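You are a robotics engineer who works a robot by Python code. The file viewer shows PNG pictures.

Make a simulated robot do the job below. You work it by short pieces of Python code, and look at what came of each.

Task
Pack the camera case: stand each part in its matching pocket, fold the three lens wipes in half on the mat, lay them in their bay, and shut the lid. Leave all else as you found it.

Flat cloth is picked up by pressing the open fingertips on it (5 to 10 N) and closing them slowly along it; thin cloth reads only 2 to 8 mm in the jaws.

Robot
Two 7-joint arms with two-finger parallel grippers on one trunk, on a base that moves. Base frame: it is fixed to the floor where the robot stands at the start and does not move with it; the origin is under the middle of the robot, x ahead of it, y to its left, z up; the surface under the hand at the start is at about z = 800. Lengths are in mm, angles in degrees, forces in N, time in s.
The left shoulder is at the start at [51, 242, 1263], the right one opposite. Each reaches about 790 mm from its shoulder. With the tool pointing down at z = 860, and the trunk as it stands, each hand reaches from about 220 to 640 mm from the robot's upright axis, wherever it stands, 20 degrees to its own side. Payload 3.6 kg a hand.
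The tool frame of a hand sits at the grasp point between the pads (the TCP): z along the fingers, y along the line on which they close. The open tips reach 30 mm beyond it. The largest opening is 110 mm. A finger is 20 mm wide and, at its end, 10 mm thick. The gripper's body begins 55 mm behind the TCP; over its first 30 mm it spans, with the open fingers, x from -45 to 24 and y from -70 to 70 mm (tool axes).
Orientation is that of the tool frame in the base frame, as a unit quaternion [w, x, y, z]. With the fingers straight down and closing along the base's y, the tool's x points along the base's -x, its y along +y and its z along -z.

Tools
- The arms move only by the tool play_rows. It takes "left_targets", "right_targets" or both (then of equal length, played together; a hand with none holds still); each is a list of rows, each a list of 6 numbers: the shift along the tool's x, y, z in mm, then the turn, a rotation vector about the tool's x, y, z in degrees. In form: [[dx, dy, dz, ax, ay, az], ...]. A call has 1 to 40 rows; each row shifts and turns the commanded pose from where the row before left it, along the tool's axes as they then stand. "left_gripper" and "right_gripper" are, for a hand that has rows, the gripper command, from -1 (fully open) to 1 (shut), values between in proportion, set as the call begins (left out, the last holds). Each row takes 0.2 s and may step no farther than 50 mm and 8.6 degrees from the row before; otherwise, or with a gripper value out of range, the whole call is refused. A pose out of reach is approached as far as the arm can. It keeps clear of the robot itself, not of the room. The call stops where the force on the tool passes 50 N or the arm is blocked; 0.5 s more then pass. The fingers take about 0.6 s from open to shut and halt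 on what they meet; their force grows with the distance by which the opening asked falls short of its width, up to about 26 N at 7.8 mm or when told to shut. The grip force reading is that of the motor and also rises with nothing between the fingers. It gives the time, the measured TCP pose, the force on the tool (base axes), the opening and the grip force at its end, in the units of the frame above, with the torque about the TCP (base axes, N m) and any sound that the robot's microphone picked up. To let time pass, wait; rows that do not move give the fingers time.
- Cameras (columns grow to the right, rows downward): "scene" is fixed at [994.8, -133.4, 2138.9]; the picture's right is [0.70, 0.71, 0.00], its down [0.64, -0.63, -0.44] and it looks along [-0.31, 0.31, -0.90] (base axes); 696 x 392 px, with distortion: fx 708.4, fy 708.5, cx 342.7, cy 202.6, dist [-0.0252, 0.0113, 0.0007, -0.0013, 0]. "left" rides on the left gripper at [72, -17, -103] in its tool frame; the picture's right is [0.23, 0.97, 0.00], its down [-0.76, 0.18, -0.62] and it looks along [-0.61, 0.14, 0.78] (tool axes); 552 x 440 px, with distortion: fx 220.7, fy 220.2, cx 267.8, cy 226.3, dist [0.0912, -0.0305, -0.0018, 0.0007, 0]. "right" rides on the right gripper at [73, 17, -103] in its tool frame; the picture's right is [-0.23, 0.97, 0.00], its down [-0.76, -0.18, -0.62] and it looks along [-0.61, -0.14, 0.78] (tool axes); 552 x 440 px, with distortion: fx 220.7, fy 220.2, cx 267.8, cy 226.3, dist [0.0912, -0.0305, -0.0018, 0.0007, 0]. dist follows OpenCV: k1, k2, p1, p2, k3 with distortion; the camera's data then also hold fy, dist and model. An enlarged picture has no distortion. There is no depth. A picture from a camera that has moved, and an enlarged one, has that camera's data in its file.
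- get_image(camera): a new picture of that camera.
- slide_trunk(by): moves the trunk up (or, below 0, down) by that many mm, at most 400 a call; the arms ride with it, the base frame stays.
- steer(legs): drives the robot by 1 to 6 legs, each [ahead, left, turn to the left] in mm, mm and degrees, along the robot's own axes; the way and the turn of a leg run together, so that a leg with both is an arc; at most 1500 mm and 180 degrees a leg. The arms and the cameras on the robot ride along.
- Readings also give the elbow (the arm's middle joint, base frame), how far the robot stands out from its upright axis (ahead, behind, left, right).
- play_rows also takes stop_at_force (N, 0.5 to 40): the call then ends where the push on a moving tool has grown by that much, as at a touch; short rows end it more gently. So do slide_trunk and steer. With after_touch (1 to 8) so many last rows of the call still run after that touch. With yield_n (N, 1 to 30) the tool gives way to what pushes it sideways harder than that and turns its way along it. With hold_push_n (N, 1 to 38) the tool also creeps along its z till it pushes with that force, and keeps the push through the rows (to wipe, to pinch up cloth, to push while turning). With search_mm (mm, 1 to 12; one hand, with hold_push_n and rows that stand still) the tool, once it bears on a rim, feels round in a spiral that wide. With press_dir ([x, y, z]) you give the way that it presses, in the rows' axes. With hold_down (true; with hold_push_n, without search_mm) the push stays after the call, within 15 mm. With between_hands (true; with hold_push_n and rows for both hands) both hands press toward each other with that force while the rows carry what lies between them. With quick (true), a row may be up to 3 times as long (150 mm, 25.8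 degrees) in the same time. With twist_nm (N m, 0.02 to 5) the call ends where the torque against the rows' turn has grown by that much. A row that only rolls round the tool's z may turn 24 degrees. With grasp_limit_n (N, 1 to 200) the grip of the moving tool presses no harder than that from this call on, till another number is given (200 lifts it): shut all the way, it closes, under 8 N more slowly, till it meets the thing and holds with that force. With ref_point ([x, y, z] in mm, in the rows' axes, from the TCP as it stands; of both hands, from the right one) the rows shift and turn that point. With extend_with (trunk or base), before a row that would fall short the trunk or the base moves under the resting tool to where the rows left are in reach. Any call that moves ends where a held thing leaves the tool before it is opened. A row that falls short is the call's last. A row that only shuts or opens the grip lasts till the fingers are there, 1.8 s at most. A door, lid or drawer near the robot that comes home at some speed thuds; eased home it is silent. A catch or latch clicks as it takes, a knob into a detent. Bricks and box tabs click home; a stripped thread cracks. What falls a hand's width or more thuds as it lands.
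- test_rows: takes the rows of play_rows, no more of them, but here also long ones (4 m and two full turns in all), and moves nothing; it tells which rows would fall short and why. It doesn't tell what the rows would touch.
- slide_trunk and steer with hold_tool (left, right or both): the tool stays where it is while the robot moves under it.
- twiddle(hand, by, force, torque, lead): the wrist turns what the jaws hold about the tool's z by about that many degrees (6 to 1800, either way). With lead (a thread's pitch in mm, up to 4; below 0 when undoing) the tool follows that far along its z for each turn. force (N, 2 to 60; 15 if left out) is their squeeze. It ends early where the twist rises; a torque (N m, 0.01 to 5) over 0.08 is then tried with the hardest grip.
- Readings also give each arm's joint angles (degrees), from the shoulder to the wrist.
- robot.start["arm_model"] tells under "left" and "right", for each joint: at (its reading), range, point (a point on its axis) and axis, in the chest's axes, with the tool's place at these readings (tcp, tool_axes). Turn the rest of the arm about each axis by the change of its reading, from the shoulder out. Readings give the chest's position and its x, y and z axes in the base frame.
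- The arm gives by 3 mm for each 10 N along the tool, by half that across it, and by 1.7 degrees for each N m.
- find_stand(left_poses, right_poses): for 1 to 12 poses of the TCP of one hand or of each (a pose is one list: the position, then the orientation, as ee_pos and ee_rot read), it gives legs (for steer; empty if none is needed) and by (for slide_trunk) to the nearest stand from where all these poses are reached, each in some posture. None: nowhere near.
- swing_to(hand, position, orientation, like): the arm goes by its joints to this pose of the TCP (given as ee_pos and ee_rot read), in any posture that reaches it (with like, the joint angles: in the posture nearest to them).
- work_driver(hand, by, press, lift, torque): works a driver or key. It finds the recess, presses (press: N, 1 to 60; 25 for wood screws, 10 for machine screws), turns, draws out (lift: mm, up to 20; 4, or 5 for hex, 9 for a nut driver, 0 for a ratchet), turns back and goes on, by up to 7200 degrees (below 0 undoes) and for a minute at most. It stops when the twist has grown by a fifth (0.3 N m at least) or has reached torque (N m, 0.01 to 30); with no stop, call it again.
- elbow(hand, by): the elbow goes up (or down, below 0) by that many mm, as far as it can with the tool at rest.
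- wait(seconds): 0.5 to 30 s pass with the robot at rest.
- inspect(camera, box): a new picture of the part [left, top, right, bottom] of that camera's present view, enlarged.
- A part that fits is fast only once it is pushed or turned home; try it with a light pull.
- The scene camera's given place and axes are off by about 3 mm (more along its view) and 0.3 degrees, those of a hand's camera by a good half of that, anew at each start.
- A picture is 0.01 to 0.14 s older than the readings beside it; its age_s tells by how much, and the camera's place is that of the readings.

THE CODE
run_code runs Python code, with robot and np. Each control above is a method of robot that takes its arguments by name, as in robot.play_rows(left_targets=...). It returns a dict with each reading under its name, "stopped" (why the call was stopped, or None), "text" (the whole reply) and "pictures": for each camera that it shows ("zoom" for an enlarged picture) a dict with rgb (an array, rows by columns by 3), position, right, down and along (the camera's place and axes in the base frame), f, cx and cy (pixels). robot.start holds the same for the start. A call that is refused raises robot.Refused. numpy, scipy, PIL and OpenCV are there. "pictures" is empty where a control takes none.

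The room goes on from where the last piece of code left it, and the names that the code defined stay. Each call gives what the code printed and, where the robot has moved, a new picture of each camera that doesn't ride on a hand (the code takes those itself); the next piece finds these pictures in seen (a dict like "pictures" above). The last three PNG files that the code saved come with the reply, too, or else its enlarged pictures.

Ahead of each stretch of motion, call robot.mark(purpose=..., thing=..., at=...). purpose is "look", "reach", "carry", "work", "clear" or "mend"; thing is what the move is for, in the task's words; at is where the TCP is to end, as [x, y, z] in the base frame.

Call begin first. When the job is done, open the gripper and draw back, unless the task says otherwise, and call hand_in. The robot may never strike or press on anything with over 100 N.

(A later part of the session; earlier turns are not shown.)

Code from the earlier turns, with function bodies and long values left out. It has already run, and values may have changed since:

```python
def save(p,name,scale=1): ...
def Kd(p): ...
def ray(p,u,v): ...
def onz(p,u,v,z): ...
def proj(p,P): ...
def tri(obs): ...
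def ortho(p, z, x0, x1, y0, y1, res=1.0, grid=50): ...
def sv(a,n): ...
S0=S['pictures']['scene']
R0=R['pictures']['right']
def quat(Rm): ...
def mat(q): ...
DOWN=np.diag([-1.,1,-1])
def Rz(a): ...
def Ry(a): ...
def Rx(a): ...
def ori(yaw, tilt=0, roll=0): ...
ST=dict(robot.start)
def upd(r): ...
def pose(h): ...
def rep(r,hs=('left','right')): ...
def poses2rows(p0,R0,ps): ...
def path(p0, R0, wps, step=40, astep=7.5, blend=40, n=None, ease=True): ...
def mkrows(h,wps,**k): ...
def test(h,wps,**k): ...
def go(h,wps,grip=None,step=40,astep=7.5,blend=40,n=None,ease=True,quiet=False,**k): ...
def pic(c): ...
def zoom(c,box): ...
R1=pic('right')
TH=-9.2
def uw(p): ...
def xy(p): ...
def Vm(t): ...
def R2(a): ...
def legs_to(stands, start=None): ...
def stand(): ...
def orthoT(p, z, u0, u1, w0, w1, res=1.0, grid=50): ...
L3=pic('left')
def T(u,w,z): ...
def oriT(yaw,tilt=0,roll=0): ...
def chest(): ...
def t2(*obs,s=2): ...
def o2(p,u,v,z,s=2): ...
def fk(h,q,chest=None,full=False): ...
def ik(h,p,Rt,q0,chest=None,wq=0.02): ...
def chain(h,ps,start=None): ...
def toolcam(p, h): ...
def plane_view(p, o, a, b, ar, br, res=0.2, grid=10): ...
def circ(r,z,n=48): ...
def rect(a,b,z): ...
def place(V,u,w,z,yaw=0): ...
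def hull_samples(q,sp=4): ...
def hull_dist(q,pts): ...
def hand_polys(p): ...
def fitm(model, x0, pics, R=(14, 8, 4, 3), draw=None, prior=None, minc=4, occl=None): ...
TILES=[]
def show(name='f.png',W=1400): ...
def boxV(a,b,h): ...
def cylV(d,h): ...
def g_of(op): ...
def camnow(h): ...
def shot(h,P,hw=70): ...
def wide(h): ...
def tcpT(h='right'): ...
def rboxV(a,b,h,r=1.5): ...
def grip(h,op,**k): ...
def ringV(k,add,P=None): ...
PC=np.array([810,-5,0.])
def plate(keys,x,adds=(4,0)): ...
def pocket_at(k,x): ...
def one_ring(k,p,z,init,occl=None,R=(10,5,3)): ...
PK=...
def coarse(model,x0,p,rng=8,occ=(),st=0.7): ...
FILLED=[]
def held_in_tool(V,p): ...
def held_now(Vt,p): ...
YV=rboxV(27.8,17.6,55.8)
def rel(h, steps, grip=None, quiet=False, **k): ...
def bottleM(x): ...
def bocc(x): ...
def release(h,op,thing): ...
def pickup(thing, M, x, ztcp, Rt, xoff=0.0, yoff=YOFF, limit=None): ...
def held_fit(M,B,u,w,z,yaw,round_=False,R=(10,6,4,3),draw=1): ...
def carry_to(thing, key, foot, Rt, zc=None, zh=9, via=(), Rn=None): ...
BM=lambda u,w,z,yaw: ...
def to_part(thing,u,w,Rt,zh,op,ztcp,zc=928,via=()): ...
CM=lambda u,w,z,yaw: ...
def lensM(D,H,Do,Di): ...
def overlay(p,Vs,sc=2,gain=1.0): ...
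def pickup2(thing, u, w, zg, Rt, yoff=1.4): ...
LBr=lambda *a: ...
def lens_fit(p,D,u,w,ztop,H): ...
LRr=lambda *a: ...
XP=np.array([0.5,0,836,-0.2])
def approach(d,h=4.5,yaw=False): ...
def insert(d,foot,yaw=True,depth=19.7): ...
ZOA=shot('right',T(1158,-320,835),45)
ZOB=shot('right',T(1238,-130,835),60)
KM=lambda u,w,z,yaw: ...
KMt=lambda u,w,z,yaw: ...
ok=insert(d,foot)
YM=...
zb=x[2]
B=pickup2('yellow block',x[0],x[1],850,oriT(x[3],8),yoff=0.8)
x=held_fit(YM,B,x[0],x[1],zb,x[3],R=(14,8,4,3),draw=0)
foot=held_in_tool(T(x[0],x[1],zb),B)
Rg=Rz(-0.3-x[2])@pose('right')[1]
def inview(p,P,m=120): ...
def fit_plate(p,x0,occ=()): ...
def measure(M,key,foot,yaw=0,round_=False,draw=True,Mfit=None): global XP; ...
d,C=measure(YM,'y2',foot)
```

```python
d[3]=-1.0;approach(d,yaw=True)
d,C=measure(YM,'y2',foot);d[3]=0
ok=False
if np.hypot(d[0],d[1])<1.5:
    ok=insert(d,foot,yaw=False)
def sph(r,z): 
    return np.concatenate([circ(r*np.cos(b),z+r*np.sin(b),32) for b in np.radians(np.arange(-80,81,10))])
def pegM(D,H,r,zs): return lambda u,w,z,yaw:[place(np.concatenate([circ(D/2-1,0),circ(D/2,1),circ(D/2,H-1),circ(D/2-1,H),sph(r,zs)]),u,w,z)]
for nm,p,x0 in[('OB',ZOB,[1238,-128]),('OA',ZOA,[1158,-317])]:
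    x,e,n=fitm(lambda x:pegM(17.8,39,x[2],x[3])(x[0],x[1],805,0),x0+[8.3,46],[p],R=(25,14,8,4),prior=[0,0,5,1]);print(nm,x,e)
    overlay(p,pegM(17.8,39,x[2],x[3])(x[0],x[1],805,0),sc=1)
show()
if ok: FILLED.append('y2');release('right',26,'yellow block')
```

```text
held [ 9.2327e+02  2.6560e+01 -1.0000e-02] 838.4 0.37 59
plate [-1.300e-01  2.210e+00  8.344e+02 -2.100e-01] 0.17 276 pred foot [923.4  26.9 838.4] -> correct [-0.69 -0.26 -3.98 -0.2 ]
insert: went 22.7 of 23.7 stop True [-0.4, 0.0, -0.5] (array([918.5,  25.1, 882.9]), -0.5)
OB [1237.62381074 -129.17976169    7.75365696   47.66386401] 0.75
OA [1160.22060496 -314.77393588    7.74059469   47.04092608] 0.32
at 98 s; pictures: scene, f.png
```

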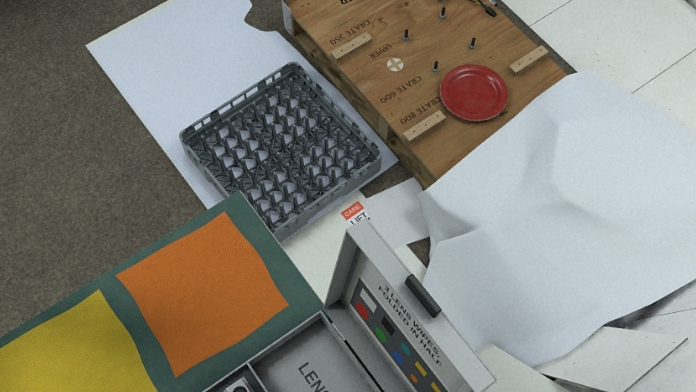

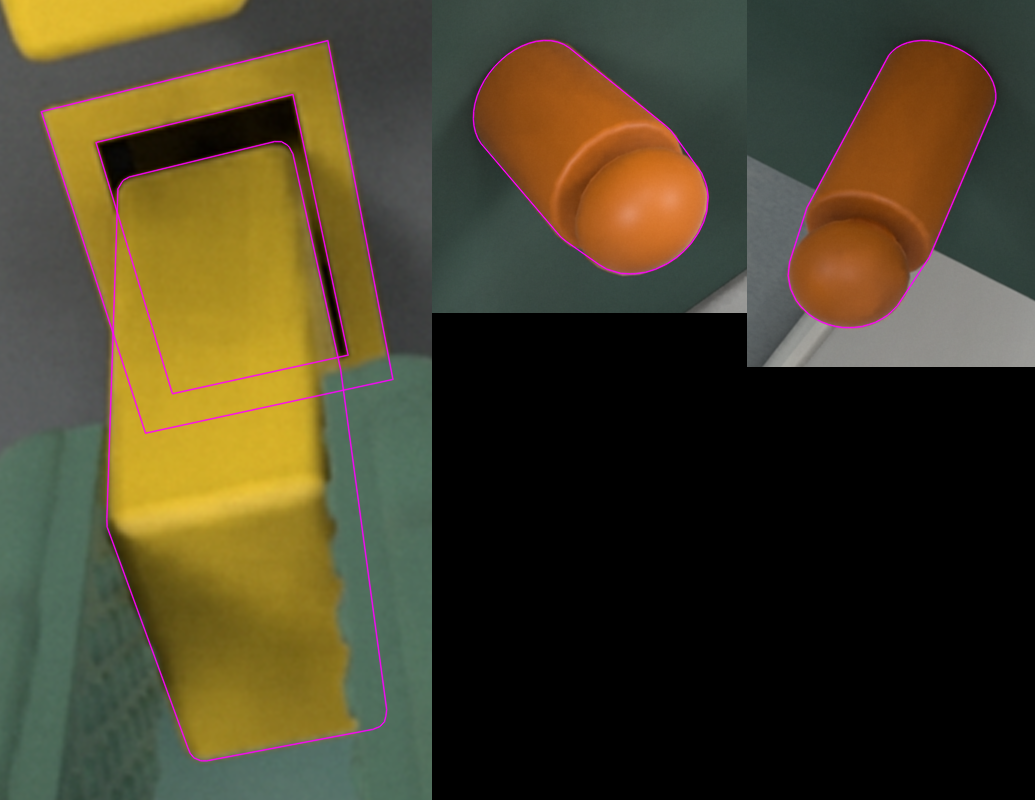

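```python
PM=pegM(17.8,39.5,7.75,47.4)
def peg(u,w,key,Rt,Rplace=None,zc=932):
    global foot,d
    g=uw(T(u,w,839)-22*Rt[:,2])
    to_part('orange peg',g[0],g[1],Rt,g[2]+50,40,g[2],zc=zc)
    A=shot('right',T(u,w,835),60)
    x,e,n=fitm(lambda x:PM(x[0],x[1],x[2],0),[u,w,805],[A],R=(30,16,8,4,3),prior=[0,0,1.5]);print(x,e)
    overlay(A,PM(*x,0),sc=1)
    if e>0.9 or abs(x[2]-805)>3.5: show();return False
    zb=x[2]
    B=pickup2('orange peg',x[0],x[1],839,Rt,yoff=1.0)
    x=held_fit(PM,B,x[0],x[1],zb,0,True,R=(14,8,4,3),draw=0);overlay(B,PM(x[0],x[1],zb,0),sc=1)
    foot=held_in_tool(T(x[0],x[1],zb),B);print(foot)
    Rg=pose('right')[1]
    carry_to('orange peg',key,foot,Rg if Rplace is None else Rplace@Rg,zc=885,zh=9)
    d,C=measure(PM,key,foot,round_=True);show();return True
peg(1238,-129,'o1',oriT(0,12))
```

```text
at part None (array([1233.3, -129. ,  911.9]), -0.0) 39.9 [100.7, 112.9, -84.9, 98.1, -136.6, 111.5, -125.7] (array([90.9,  2.4]), np.float64(1086.4), 14.6)
[1234.67479836 -130.2293841   805.78643068] 0.38
gripped 16.5 26.0 (array([1229.9, -131.2,  860.8]), -0.0) [0.5, 0.7, 1.5]
held [1234.63 -130.33    0.  ] 805.8 0.37 74
[ 6.8915614   0.77111314 54.78622433]
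carried None (array([866.3, -37.5, 896.9]), -0.0) 16.5
held [870.59 -36.78   0.  ] 841.9 0.34 52
plate [-4.6000e-01  2.1100e+00  8.3462e+02 -2.7000e-01] 0.22 148 pred foot [870.9 -36.7 841.9] -> correct [ 0.3   1.09 -7.25 -0.27]
at 107 s; pictures: scene, f.png
```

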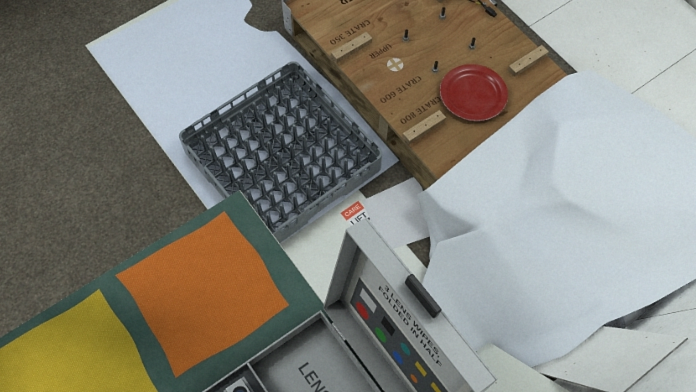

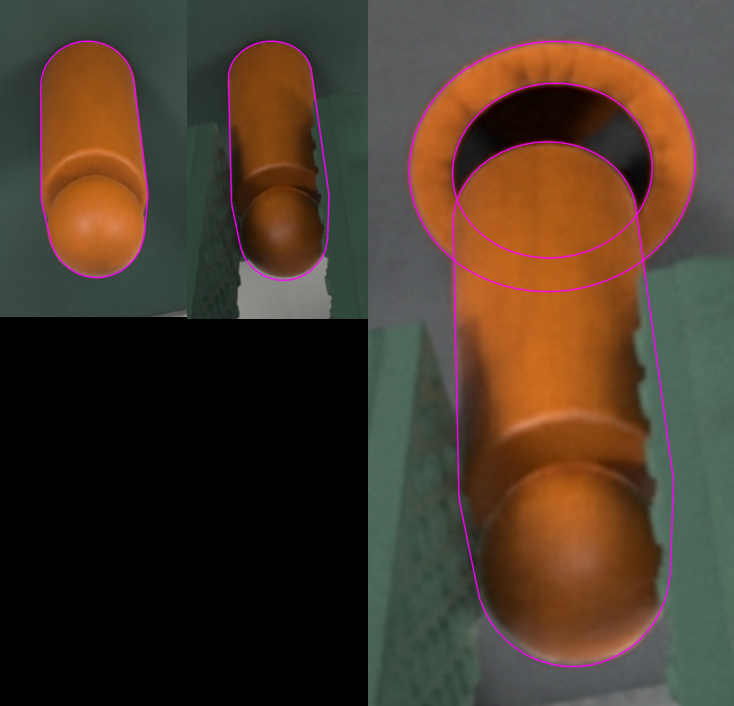

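```python
ok=insert(d,foot,yaw=False)
if ok: FILLED.append('o1');release('right',24,'orange peg')
for tilt in(0,6,12):
    Rt=oriT(0,tilt);g=uw(T(1159,-316,839)-22*Rt[:,2])
    print(tilt,chain('right',[(T(866,-37,932),oriT(0,12)),(T(g[0],g[1],932),Rt),(T(*g),Rt),(T(g[0],g[1],940),Rt),(T(915,-37,940),Rt),(T(915,-37,868),Rt)])[:250])
for yaw,tilt in[(0,0),(-90,-20),(-90,-30),(-130,-25),(40,-25),(-45,0),(45,20)]:
    Rt=oriT(yaw,tilt);g=uw(T(962,-258,845)-22*Rt[:,2])
    print('green',yaw,tilt,chain('right',[(T(866,-37,932),oriT(0,12)),(T(g[0],g[1],932),Rt),(T(*g),Rt)])[:150])
```

```text
insert: went 25.6 of 27.0 stop True [-1.2, 0.3, 1.2] (array([867.2, -36.6, 871.3]), -0.0)
0 right hand would fall short: row 3, 4 (row 3: joint 2, 5 at its end (1 is at the shoulder); short by 48.0 mm and 0.0 degrees; another posture of the arm reaches the last pose; with extend_with the robot looks for a place from which the rows are in re
6 right hand would fall short: row 3, 4 (row 3: joint 2, 5 at its end (1 is at the shoulder); short by 63.0 mm and 0.0 degrees; another posture of the arm reaches the last pose; with extend_with the robot looks for a place from which the rows are in re
12 right hand would fall short: row 2, 3, 4 (row 2: joint 2 at its end (1 is at the shoulder); short by 4.0 mm and 0.0 degrees; another posture of the arm reaches the last pose; with extend_with the robot looks for a place from which the rows are in rea
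green 0 0 right hand would fall short: row 2, 3 (row 2: joint 4 at its end (1 is at the shoulder); short by 91.0 mm and 4.0 degrees; the last pose is in reach w
green -90 -20 right hand would fall short: row 2, 3 (row 2: joint 4 at its end (1 is at the shoulder); short by 126.0 mm and 48.0 degrees; the last pose is in reach
green -90 -30 right hand would fall short: row 2, 3 (row 2: joint 4 at its end (1 is at the shoulder); short by 141.0 mm and 54.0 degrees; the last pose is in reach
green -130 -25 right hand would fall short: row 2, 3 (row 2: joint 4 at its end (1 is at the shoulder); short by 137.0 mm and 73.0 degrees; the last pose is in reach
green 40 -25 every row is in reach
green -45 0 right hand would fall short: row 2, 3 (row 2: joint 4 at its end (1 is at the shoulder); short by 86.0 mm and 16.0 degrees; the last pose is in reach 
green 45 20 right hand would fall short: row 2, 3 (row 2: joint 4 at its end (1 is at the shoulder); short by 127.0 mm and 24.0 degrees; the last pose is in reach
at 109 s; pictures: scene
```

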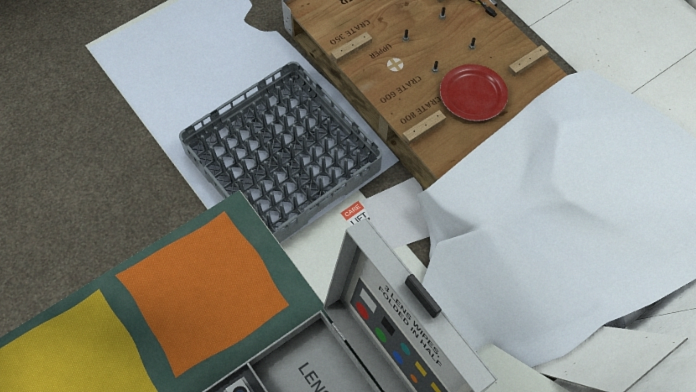

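```python
robot.mark(purpose='clear',thing='orange peg',at=list(pose('right')[0]+[0,0,80]))
p=tcpT()[0];go('right',[(T(p[0],p[1],950),None)],quiet=True)
legs,tr=legs_to([(655,-632,84)]);print(legs)
s0=stand();el=R2(-s0[2])@(uw(ST['right_elbow'])[:2]-s0[:2]);print('elbow path max u',max((t[:2]+R2(t[2])@el)[0] for t in tr))
robot.mark(purpose='reach',thing='orange peg',at=list(T(1157,-316,860)))
r=upd(robot.steer(legs=legs));print(r['stopped'],stand(),chest(),tcpT(),tcpT('left'),uw(ST['right_elbow']))
W=wide('right');save(W,'r.png',1.5);WL=wide('left');save(WL,'l.png',1.5)
for yaw,tilt in[(0,6),(0,0),(-20,0)]:
    Rt=oriT(yaw,tilt);g=uw(T(1159,-316,839)-22*Rt[:,2]);Rp=oriT(0,tilt)
    print(yaw,tilt,chain('right',[(T(g[0],g[1],932),Rt),(T(*g),Rt),(T(g[0],g[1],940),Rt),(T(915,-37,940),Rp),(T(915,-37,868),Rp),(T(915,-37,935),Rp),(T(962,-258,935),oriT(0)),(T(962,-258,865),oriT(0)),(T(962,-258,955),oriT(0)),(T(758,-37,955),oriT(0)),(T(758,-37,878),oriT(0))])[:250])
```

```text
[[-54.02996902486538, 4.596873701493244, -21.400000000000006]]
elbow path max u 1189.3505403361441
None [ 653.1 -632.8   84.3] (array([92. ,  0.1]), np.float64(1084.0), 14.8) (array([1049.8, -205.7,  950.4]), -21.4) (array([ 421.2, -200.1, 1024.4]), 84.0) [1188.99233231 -417.16884317 1094.8       ]
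0 6 every row is in reach
0 0 every row is in reach
-20 0 every row is in reach
at 112 s; pictures: scene, r.png, l.png
```

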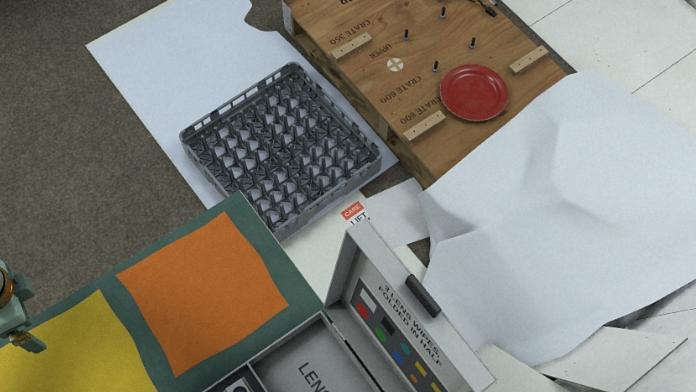

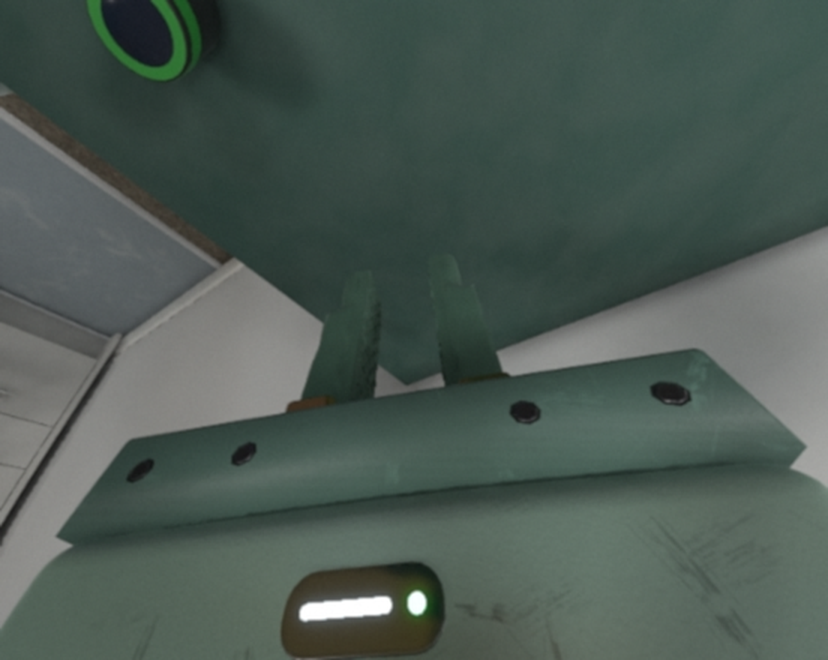

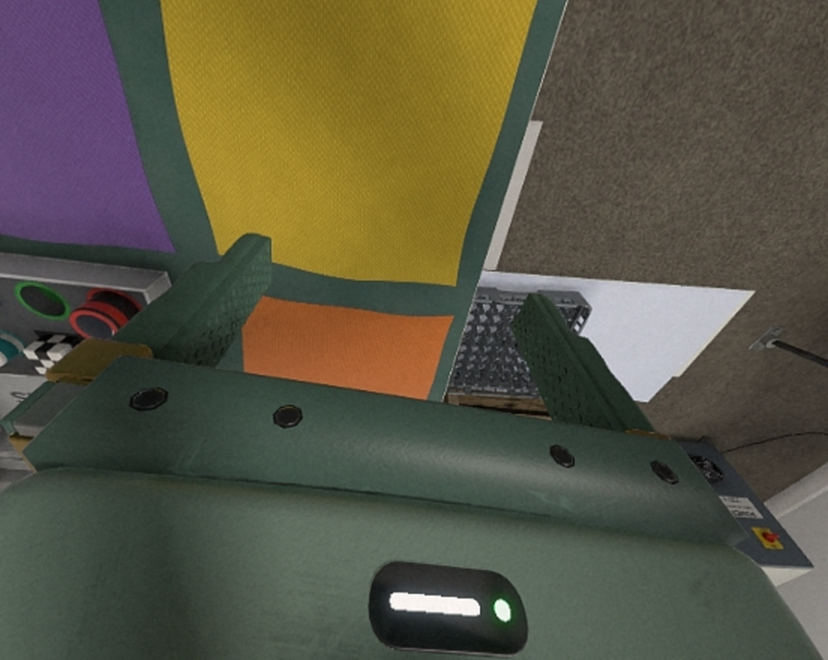

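```python
ZG=shot('right',T(962,-258,840),75)
print('green',o2(W,137,27,854,s=1.5))
def to_part(thing,u,w,Rt,zh,op,ztcp,zc=928,via=()):
    robot.mark(purpose='reach',thing=thing,at=list(T(u,w,ztcp)))
    p,R0_=pose('right');tgt=T(u,w,zh)
    low=p[2]<zc-16
    wps=([([p[0],p[1],zc],None)] if low else [])+list(via)+[([tgt[0],tgt[1],max(zc,zh)],Rt)]+([(tgt,None)] if zh<zc-1 else [])
    ps=path(p,R0_,wps,step=40,blend=18)
    rows=poses2rows(p,R0_,ps);k=0;r={'stopped':None}
    if low:
        k=next(i for i,(q,_) in enumerate(ps) if q[2]>zc-16)+1
        r=upd(robot.play_rows(right_targets=rows[:k]))
    if not r['stopped']: r=upd(robot.play_rows(right_targets=rows[k:],right_gripper=g_of(op)))
    print('at part',r['stopped'],tcpT(),ST['right_opening'],ST['right_joint angles'],chest())
peg(1158,-317,'o2',oriT(0,0))
```

```text
green [ 941. -249.  854.]
at part None (array([1158.2, -317. ,  911.2]), 0.3) 39.6 [103.6, 99.7, -84.5, 122.0, -125.3, 114.5, -111.4] (array([91.9, -0. ]), np.float64(1084.0), 14.8)
[1159.92179345 -317.64921737  807.34200778] 0.32
gripped 16.5 25.9 (array([1159.9, -318.6,  860.5]), -0.3) [0.0, -0.1, 0.4]
held [1159.94 -317.46    0.  ] 807.3 0.5 60
[ 0.11201021  0.87024809 53.16218897]
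carried None (array([917.9, -37.4, 896.4]), -0.4) 16.5
held [917.51 -36.34   0.  ] 843.2 0.42 45
plate [ 8.7000e-01  2.0900e+00  8.3561e+02 -1.5000e-01] 0.19 155 pred foot [917.9 -36.7 843.2] -> correct [ 2.57  0.65 -7.62 -0.15]
at 119 s; pictures: scene, f.png
```

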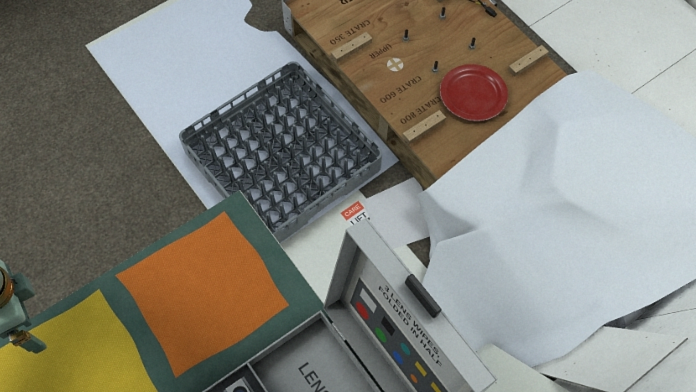

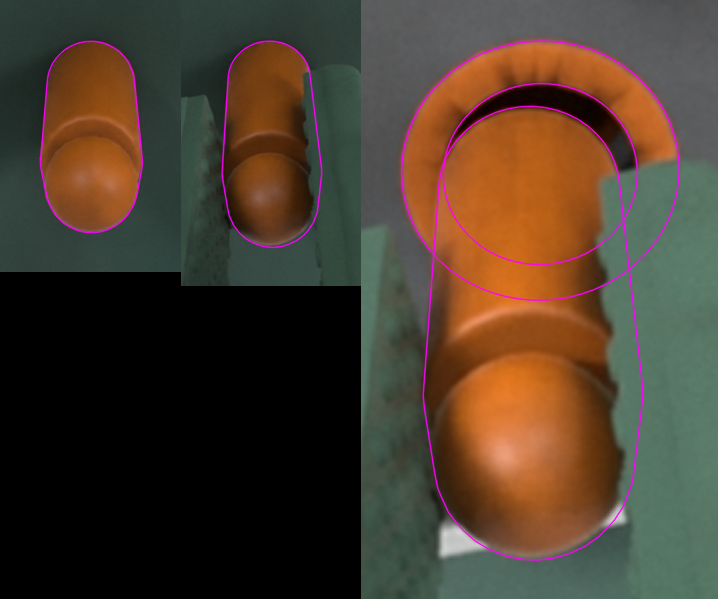

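```python
d[0]-=0.3;approach(d,h=3.5)
d,C=measure(PM,'o2',foot,round_=True);d[0]-=0.3
ok=False
if np.hypot(d[0],d[1])<1.5: ok=insert(d,foot,yaw=False)
if ok:
    FILLED.append('o2');release('right',24,'orange peg')
    print(chain('right',[(T(920,-37,930),oriT(0)),(T(941,-249,930),oriT(0)),(T(941,-249,868),oriT(0)),(T(941,-249,955),oriT(0)),(T(758,-37,955),oriT(0))])[:200])
    to_part('green lens',941,-249,oriT(0),908,56,868,zc=930)
    A=shot('right',T(941,-249,835),80)
    x=coarse(lambda x:lensM(34,0,32,23.6)(x[0],x[1],855,0)[1:],[941,-249],A,rng=10)
    x,H=lens_fit(A,34,x[0],x[1],855,49);zb=x[2]-H
    LG=lensM(34,H,32,23.6);LGr=lambda *a:LG(*a)[1:];overlay(A,LG(x[0],x[1],zb,0),gain=2)
show()
```

```text
held [920.34 -35.74   0.  ] 839.3 0.47 44
plate [ 8.9000e-01  2.0400e+00  8.3551e+02 -1.4000e-01] 0.18 162 pred foot [921.  -36.  839.3] -> correct [-0.23  0.01 -3.83 -0.14]
insert: went 20.9 of 23.5 stop True [-0.1, 0.0, -0.5] (array([920.6, -37. , 871.6]), -0.4)
every row is in reach
at part None (array([ 940.7, -249.2,  907.7]), 0.3) 55.5 [98.5, 62.4, -78.7, 131.7, -128.4, 118.5, -66.9] (array([92.3, -0. ]), np.float64(1083.8), 14.8)
lens [ 941.09 -251.77  852.99] 0.16 H [48.04205778] 0.14 7
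at 126 s; pictures: scene, f.png
```

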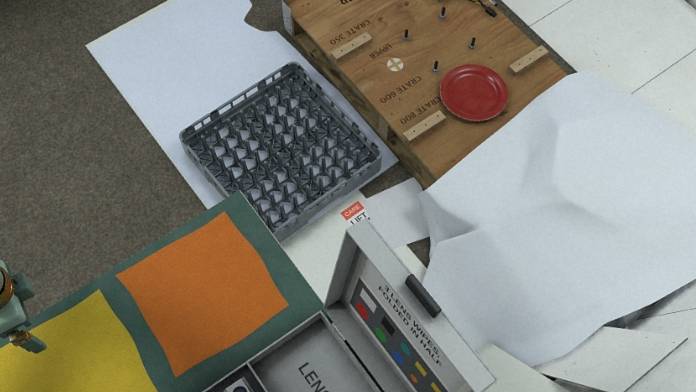

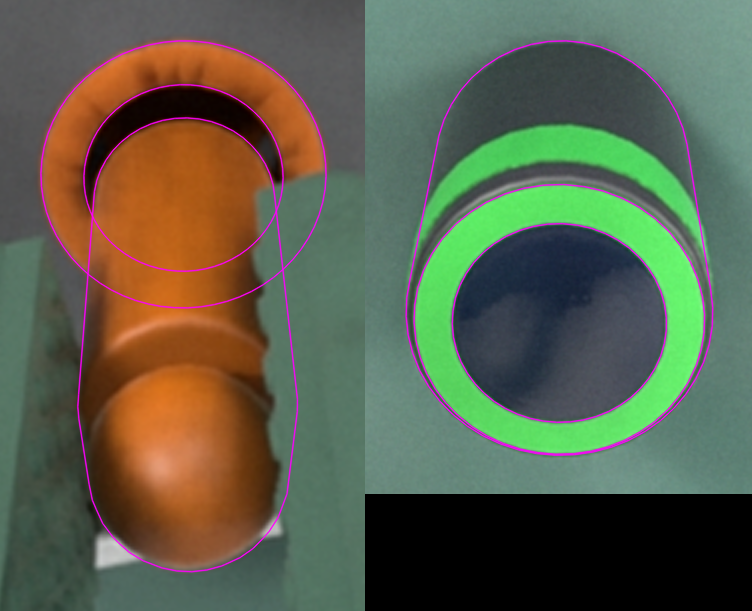

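```python
B=pickup2('green lens',x[0],x[1],847,oriT(0),yoff=1.0)
x=held_fit(LGr,B,x[0],x[1],zb,0,True,R=(16,8,4,3),draw=0);overlay(B,LG(x[0],x[1],zb,0),gain=2,sc=1)
foot=held_in_tool(T(x[0],x[1],zb),B);print(foot)
carry_to('green lens','green',foot,pose('right')[1],zc=886,zh=10)
d,C=measure(LG,'green',foot,round_=True,Mfit=LGr);show()
```

```text
gripped 32.7 25.7 (array([ 941.6, -252. ,  869.3]), 0.3) [0.0, -0.1, -0.4]
held [ 941.28 -251.73    0.  ] 805.0 0.28 206
[ 0.33286786  0.40114218 64.3480358 ]
carried None (array([760.3, -35.5, 911. ]), 0.1) 32.7
held [759.84 -35.01   0.  ] 846.7 0.21 145
plate [ 1.9000e-01  7.4000e-01  8.3516e+02 -4.2000e-01] 0.19 208 pred foot [759.8 -35.2 846.7] -> correct [ -1.84  -1.36 -11.5   -0.42]
at 131 s; pictures: scene, f.png
```

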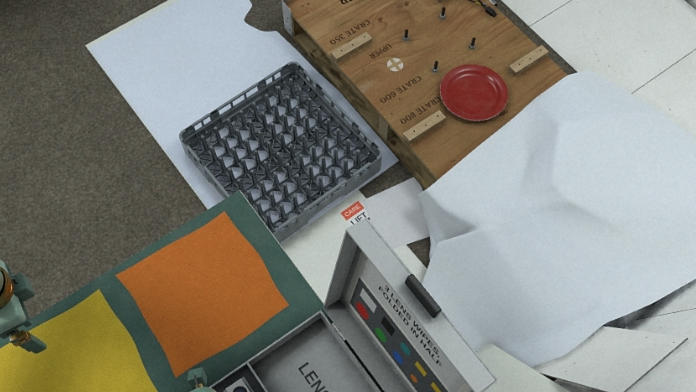

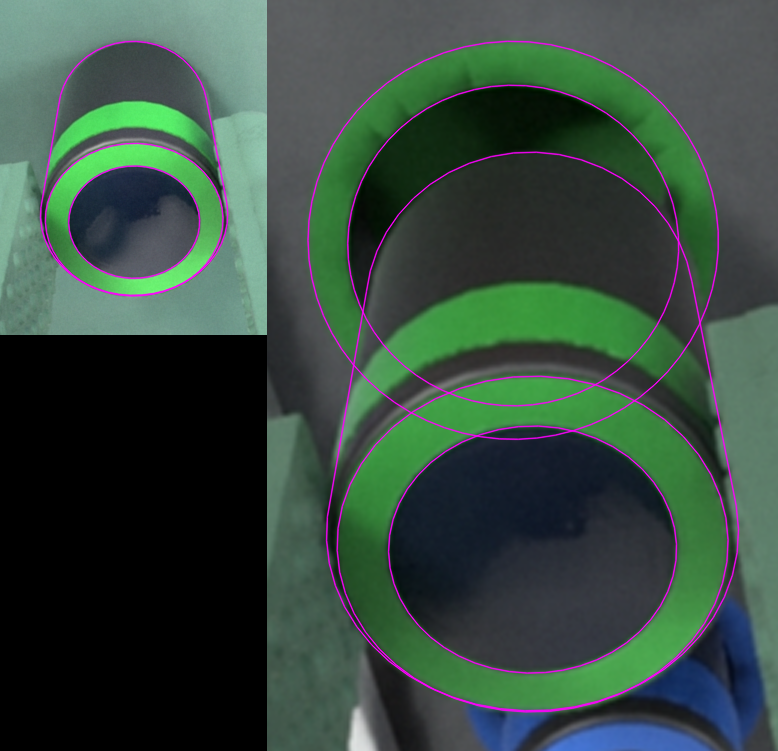

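```python
approach(d,h=4)
d,C=measure(LG,'green',foot,round_=True,Mfit=LGr);TILES.clear()
ok=False
if np.hypot(d[0],d[1])<1.5: ok=insert(d,foot,yaw=False)
if ok:
    FILLED.append('green');release('right',41,'green lens')
    p=tcpT()[0];go('right',[(T(p[0],p[1],950),None)],quiet=True)
W=wide('right');save(W,'r.png',2)
def mosaic(pics,z,u0,u1,w0,w1,res):
    return [orthoT(p,z,u0,u1,w0,w1,res,50) for p in pics]
sv(np.concatenate(mosaic([R1,R0],804,300,950,-400,250,1.0),1),'z1.png')
sv(np.concatenate(mosaic([S0,L3],803,300,950,-400,250,1.0),1),'z2.png')
```

```text
held [757.56 -36.     0.  ] 838.7 0.19 146
plate [ 1.8000e-01  8.3000e-01  8.3517e+02 -4.1000e-01] 0.21 197 pred foot [757.8 -36.3 838.7] -> correct [ 0.44 -0.3  -3.48 -0.41]
insert: went 23.1 of 23.2 stop True [-0.3, -0.1, -0.8] (array([758.7, -36.9, 879.9]), 0.1)
at 135 s; pictures: scene, r.png, z1.png, z2.png
```

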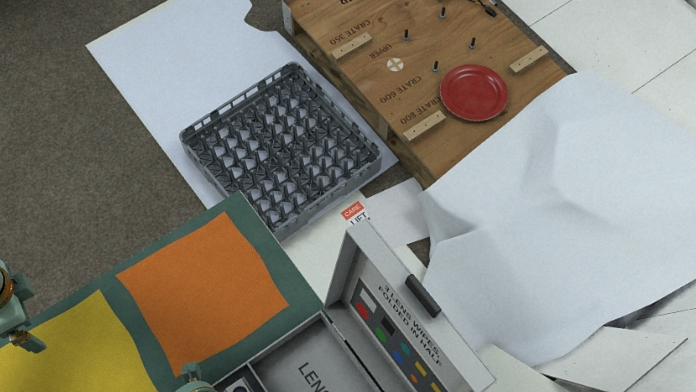

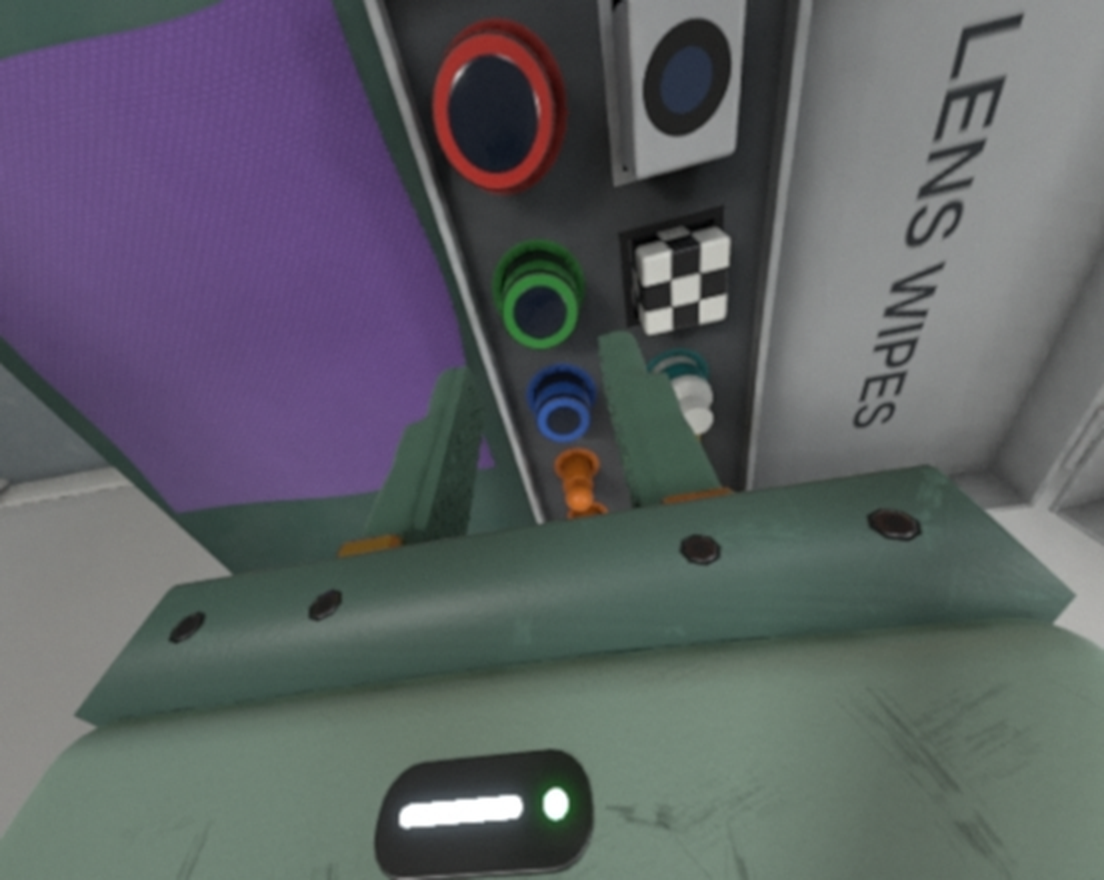

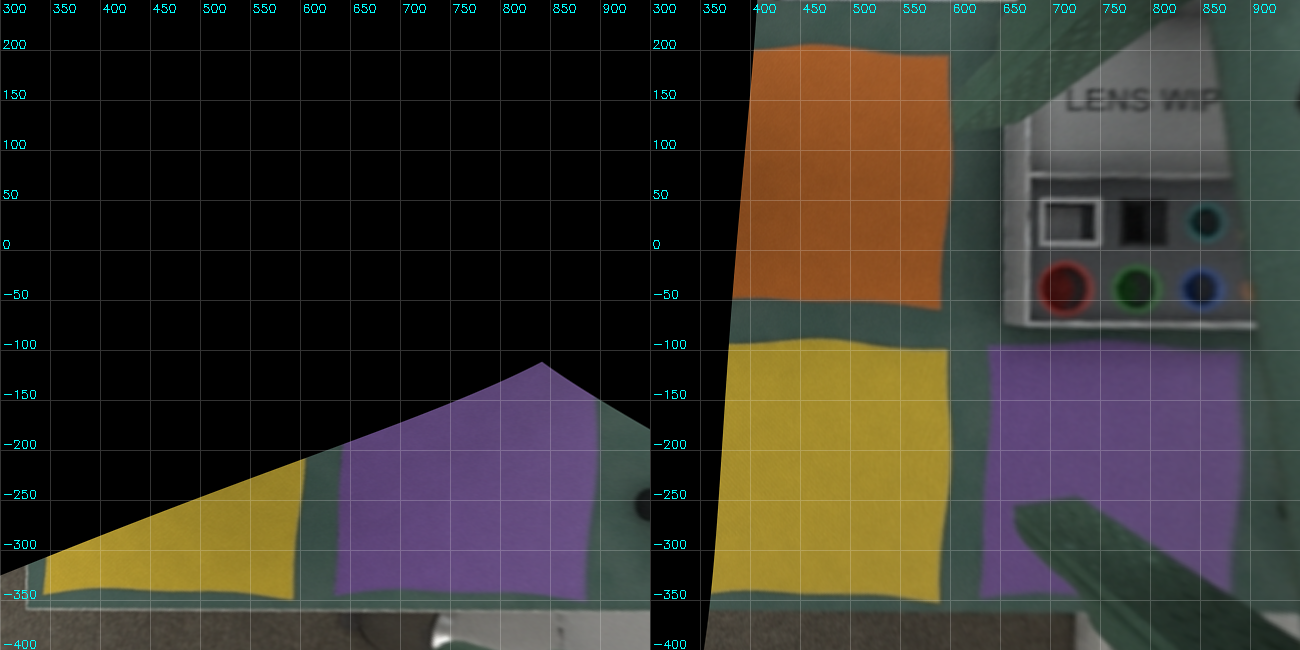

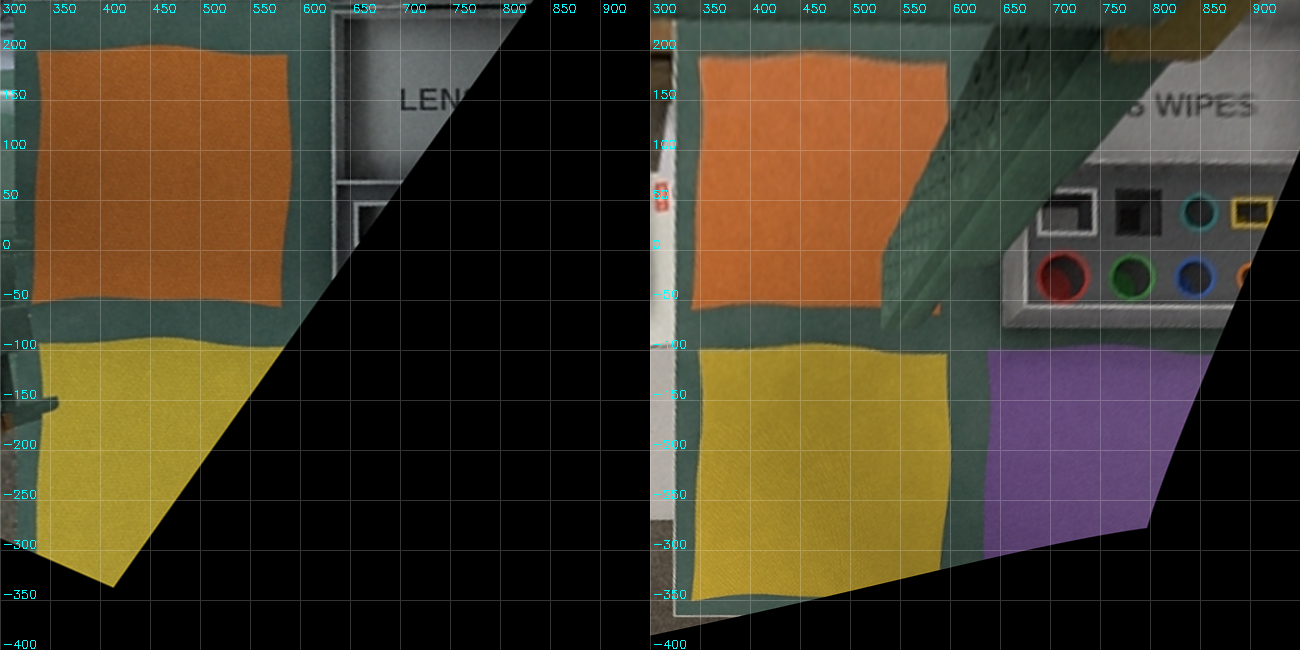

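```python
TIP=31.
def tp(u,w,z,Rt): return (T(u,w,z)-TIP*Rt[:,2],Rt)   # pose from the fingertips' place
def oriF(yaw,fw=0):
    # fingers lean by fw toward +w (away from the robot), whatever the yaw
    return Rz(TH)@Rx(fw)@Rz(yaw)@DOWN
def chain2(Ls,Rs):
    k={}
    if Ls: k['left_targets']=poses2rows(*pose('left'),Ls)
    if Rs: k['right_targets']=poses2rows(*pose('right'),Rs)
    return robot.test_rows(**k)['text']
def seq(u,yaw,w=-220):
    return [tp(u,w,880,oriF(yaw)),tp(u,w,805,oriF(yaw)),tp(u,w+60,900,oriF(yaw)),tp(u,w+115,935,oriF(yaw,20)),tp(u,w,812,oriF(yaw,25)),tp(u,w,880,oriF(yaw))]
print('purple',chain2(seq(665,0),seq(865,0))[:600])
print('yellow',chain2(seq(372,0),seq(572,0))[:600])
def seqc(u,ub,yaw,w=-212):
    return [tp(u,w,880,oriF(yaw)),tp(u,w,808,oriF(yaw)),tp(u,w,1030,oriF(yaw,10)),tp(ub,195,1010,oriF(yaw,45)),tp(ub,195,945,oriF(yaw,45)),tp(ub,90,820,oriF(yaw,15)),tp(ub,90,920,oriF(yaw,15))]
for yl in(90,-90):
  for yr in(90,-90):
    print('carry purple',yl,yr,chain2(seqc(675,718,yl),seqc(855,898,yr))[:400])
    print('carry yellow',yl,yr,chain2(seqc(382,718,yl),seqc(562,898,yr))[:400])
```

```text
purple every row is in reach
yellow left hand would fall short: row 5, 6 (row 5: joint 4 at its end (1 is at the shoulder); short by 66.0 mm and 2.0 degrees; another posture of the arm reaches the last pose; with extend_with the robot looks for a place from which the rows are in reach)
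carry purple 90 90 left hand would fall short: row 4, 5, 6, 7 (row 4: the arm is stretched; short by 21.0 mm and 2.0 degrees; the last pose is in reach with the trunk moved by -150.0 mm; with extend_with the robot looks for a place from which the rows are in reach)
right hand would fall short: row 6, 7 (row 6: joint 7 at its end (1 is at the shoulder); short by 28.0 mm and 6.0 degrees; another posture of the arm rea
carry yellow 90 90 left hand would fall short: row 4, 5, 6, 7 (row 4: the arm is stretched; short by 19.0 mm and 1.0 degrees; the last pose is in reach with the trunk moved by -150.0 mm; with extend_with the robot looks for a place from which the rows are in reach)
right hand would fall short: row 6, 7 (row 6: joint 7 at its end (1 is at the shoulder); short by 28.0 mm and 6.0 degrees; another posture of the arm rea
carry purple 90 -90 left hand would fall short: row 4, 5, 6, 7 (row 4: the arm is stretched; short by 21.0 mm and 2.0 degrees; the last pose is in reach with the trunk moved by -150.0 mm; with extend_with the robot looks for a place from which the rows are in reach)
carry yellow 90 -90 left hand would fall short: row 4, 5, 6, 7 (row 4: the arm is stretched; short by 19.0 mm and 1.0 degrees; the last pose is in reach with the trunk moved by -150.0 mm; with extend_with the robot looks for a place from which the rows are in reach)
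carry purple -90 90 left hand would fall short: row 4, 5, 6, 7 (row 4: the arm is stretched; short by 22.0 mm and 2.0 degrees; the last pose is in reach with the trunk moved by -150.0 mm; with extend_with the robot looks for a place from which the rows are in reach)
right hand would fall short: row 6, 7 (row 6: joint 7 at its end (1 is at the shoulder); short by 28.0 mm and 6.0 degrees; another posture of the arm rea
carry yellow -90 90 left hand would fall short: row 4, 5, 6, 7 (row 4: the arm is stretched; short by 19.0 mm and 1.0 degrees; the last pose is in reach with the trunk moved by -150.0 mm; with extend_with the robot looks for a place from which the rows are in reach)
right hand would fall short: row 6, 7 (row 6: joint 7 at its end (1 is at the shoulder); short by 28.0 mm and 6.0 degrees; another posture of the arm rea
carry purple -90 -90 left hand would fall short: row 4, 5, 6, 7 (row 4: the arm is stretched; short by 22.0 mm and 2.0 degrees; the last pose is in reach with the trunk moved by -150.0 mm; with extend_with the robot looks for a place from which the rows are in reach)
carry yellow -90 -90 left hand would fall short: row 4, 5, 6, 7 (row 4: the arm is stretched; short by 19.0 mm and 1.0 degrees; the last pose is in reach with the trunk moved by -150.0 mm; with extend_with the robot looks for a place from which the rows are in reach)
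at 135 s; pictures: scene
```

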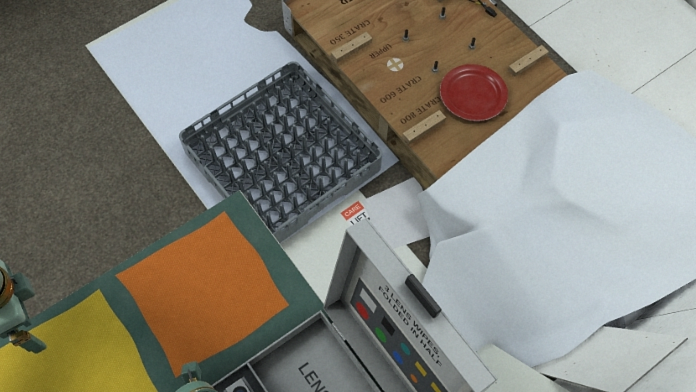

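```python
def go2(Lw,Rw,gl=None,gr=None,step=40,astep=7.5,blend=40,n=None,ease=True,quiet=False,**k):
    pl,pr=pose('left'),pose('right');kw=dict(step=step,astep=astep,blend=blend,ease=ease)
    if n is None: n=max(len(path(*pl,Lw,**kw)),len(path(*pr,Rw,**kw)))
    Lr=poses2rows(*pl,path(*pl,Lw,n=n,**kw));Rr=poses2rows(*pr,path(*pr,Rw,n=n,**kw))
    if gl is not None: k['left_gripper']=gl
    if gr is not None: k['right_gripper']=gr
    for i in range(0,n,40):
        r=upd(robot.play_rows(left_targets=Lr[i:i+40],right_targets=Rr[i:i+40],**k))
        if r['stopped']: break
    if not quiet: rep2(r)
    return r
def tipT(h): p,Rt=pose(h);return np.round(uw(p+TIP*Rt[:,2]),1)
def rep2(r):
    print('t',r['t'],'stopped',r['stopped'])
    for h in('left','right'): print('  ',h,'tip',tipT(h),'F',ST[h+'_contact_force'],'op',ST[h+'_opening'],'g',ST[h+'_grasp_force'],'q',np.round(ST[h+'_joint angles']).astype(int).tolist())
robot.mark(purpose='reach',thing='purple lens wipe',at=list(T(865,-220,836)))
r=go2([tp(665,-222,895,oriF(0))],[(T(800,-130,950),None),tp(865,-220,895,oriF(0))],g_of(40),g_of(40))
WL=wide('left');WR=wide('right');save(WL,'l.png',1.5)
sv(np.concatenate([orthoT(WL,801,580,980,-400,-40,0.6,20),orthoT(WR,806,680,1080,-400,-40,0.6,20)],1),'z1.png')
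```

```text
t 138.5 stopped None
   left tip [ 665.7 -222.6  895.5] F [0.3, -0.2, 0.3] op 39.9 g 0.0 q [106, 19, -84, 116, 134, -117, 52]
   right tip [ 864.9 -220.1  894.5] F [-0.2, -0.1, -0.2] op 40.8 g 0.0 q [102, 46, -79, 125, -129, 122, -58]
at 139 s; pictures: scene, l.png, z1.png
```

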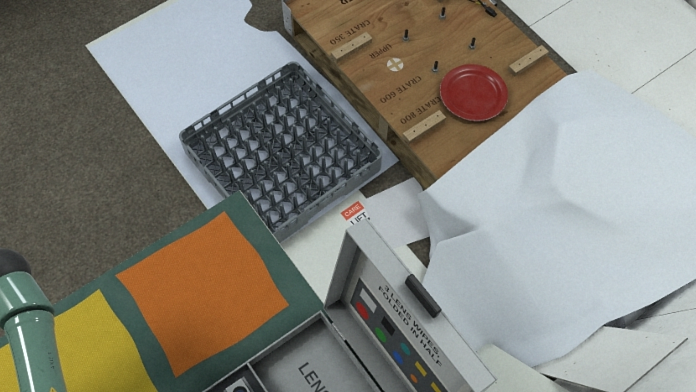

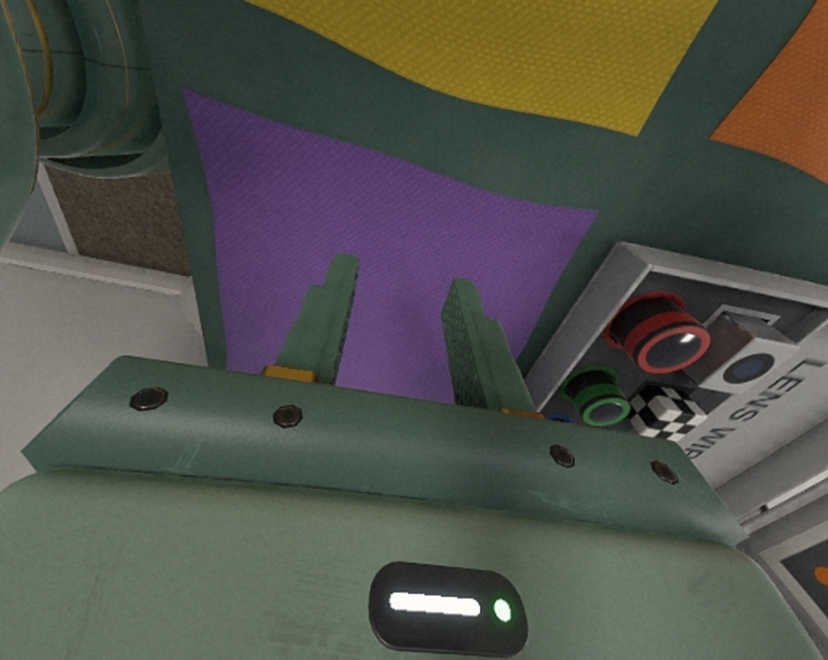

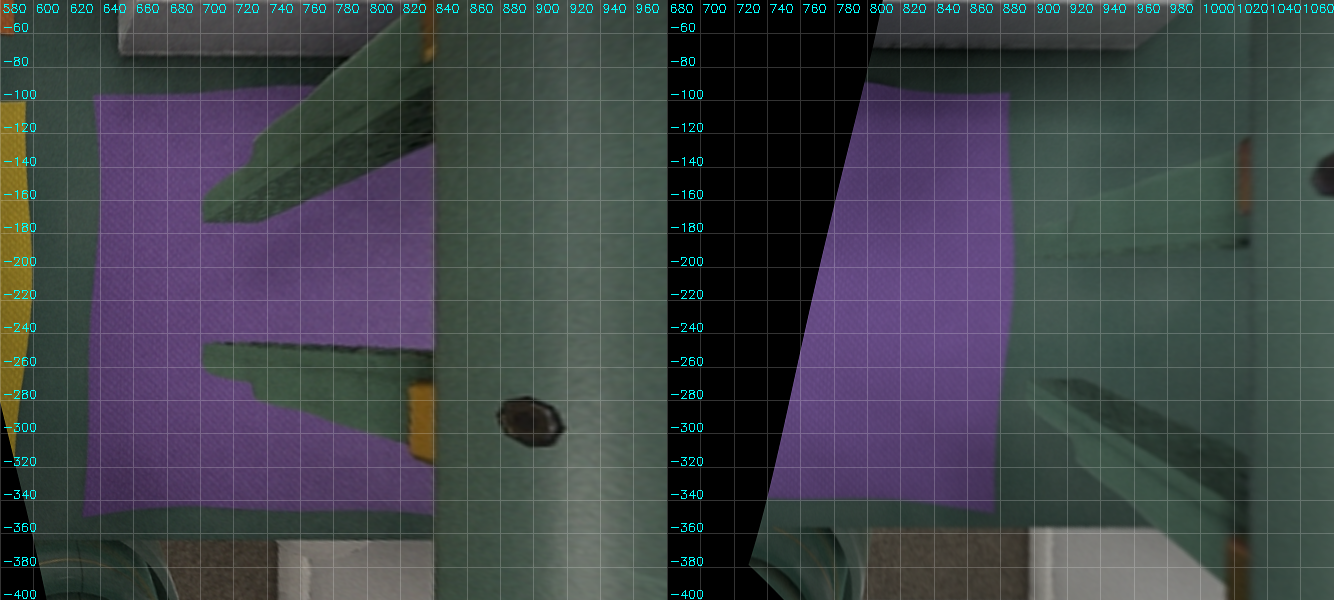

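```python
r=go2([tp(665,-221,808,oriF(0))],[tp(860,-220.5,812,oriF(0))],step=30)
Z6=[[0]*6]
robot.mark(purpose='work',thing='purple lens wipe',at=list(T(860,-220.5,836)))
r=upd(robot.play_rows(left_targets=Z6*4,right_targets=Z6*4,hold_push_n=6));rep2(r)
print(r['text'][-500:])
```

```text
t 139.8 stopped None
   left tip [ 664.9 -221.   808.3] F [0.4, -0.2, 0.5] op 39.9 g 0.1 q [92, 20, -87, 116, 117, -115, 49]
   right tip [ 859.9 -220.7  812.2] F [-0.1, -0.1, -0.3] op 40.8 g 0.1 q [90, 45, -83, 125, -138, 114, -55]
t 141.0 stopped None
   left tip [ 664.9 -221.2  800.4] F [0.7, -0.1, 1.0] op 39.9 g 0.0 q [91, 20, -87, 115, 116, -115, 49]
   right tip [ 860.5 -220.6  803.5] F [-0.1, -0.2, -0.2] op 40.8 g 0.1 q [89, 45, -83, 124, -139, 113, -54]
1
right_joint angles: [89.3, 45.0, -83.3, 124.4, -138.7, 113.1, -54.4]
right_elbow: [1058.9, -509.8, 1018.0]
left joints allow a turn about the tool's z of: [240.0, -180.0]
right joints allow a turn about the tool's z of: [240.0, -130.0]
trunk travel left (down, up): [-197.0, 567.0]
robot x, y, heading: [543.5, -729.0, 75.2]
stands out: [490.0, 290.0, 370.0, 510.0]
chest position: [567.3, -640.0, 1084.3]
chest axes: [[0.2491, 0.9342, -0.2552], [-0.9662, 0.2577, 0.0002], [0.0659, 0.2466, 0.9669]]
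at 141 s; pictures: scene
```

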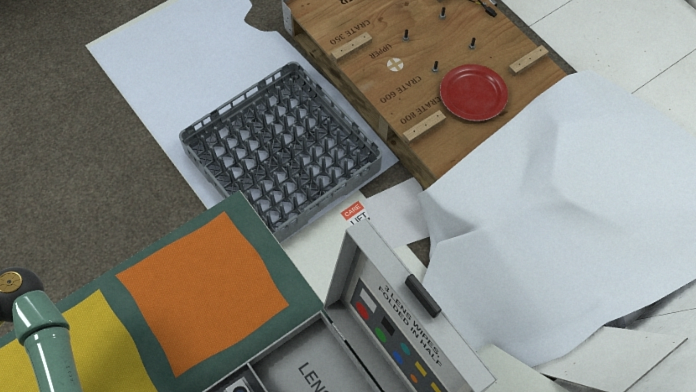

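```python
r=upd(robot.play_rows(left_targets=Z6*6,right_targets=Z6*6,hold_push_n=6));rep2(r)
print([l for l in r['text'].split('\n') if 'force' in l or 'push' in l or 'mean' in l])
a=shot('left',T(665,-221,803),100);b=shot('right',T(860,-221,805),100)
sv(np.concatenate([a['rgb'],b['rgb']],1).astype(np.uint8),'z1.png')
```

```text
t 142.4 stopped None
   left tip [ 665.  -221.   800.1] F [0.0, -0.5, 4.8] op 39.9 g 0.2 q [91, 20, -87, 115, 116, -115, 48]
   right tip [ 860.2 -220.9  801.7] F [0.3, -0.6, 6.1] op 38.4 g 0.7 q [89, 45, -84, 124, -139, 113, -54]
['left_contact_force: [0.0, -0.5, 4.8]', 'left_mean force: [0.24, -0.6, 5.21]', 'left_grasp_force: 0.2', 'right_contact_force: [0.3, -0.6, 6.1]', 'right_mean force: [0.08, -0.5, 4.5]', 'right_grasp_force: 0.7']
at 142 s; pictures: scene, z1.png
```

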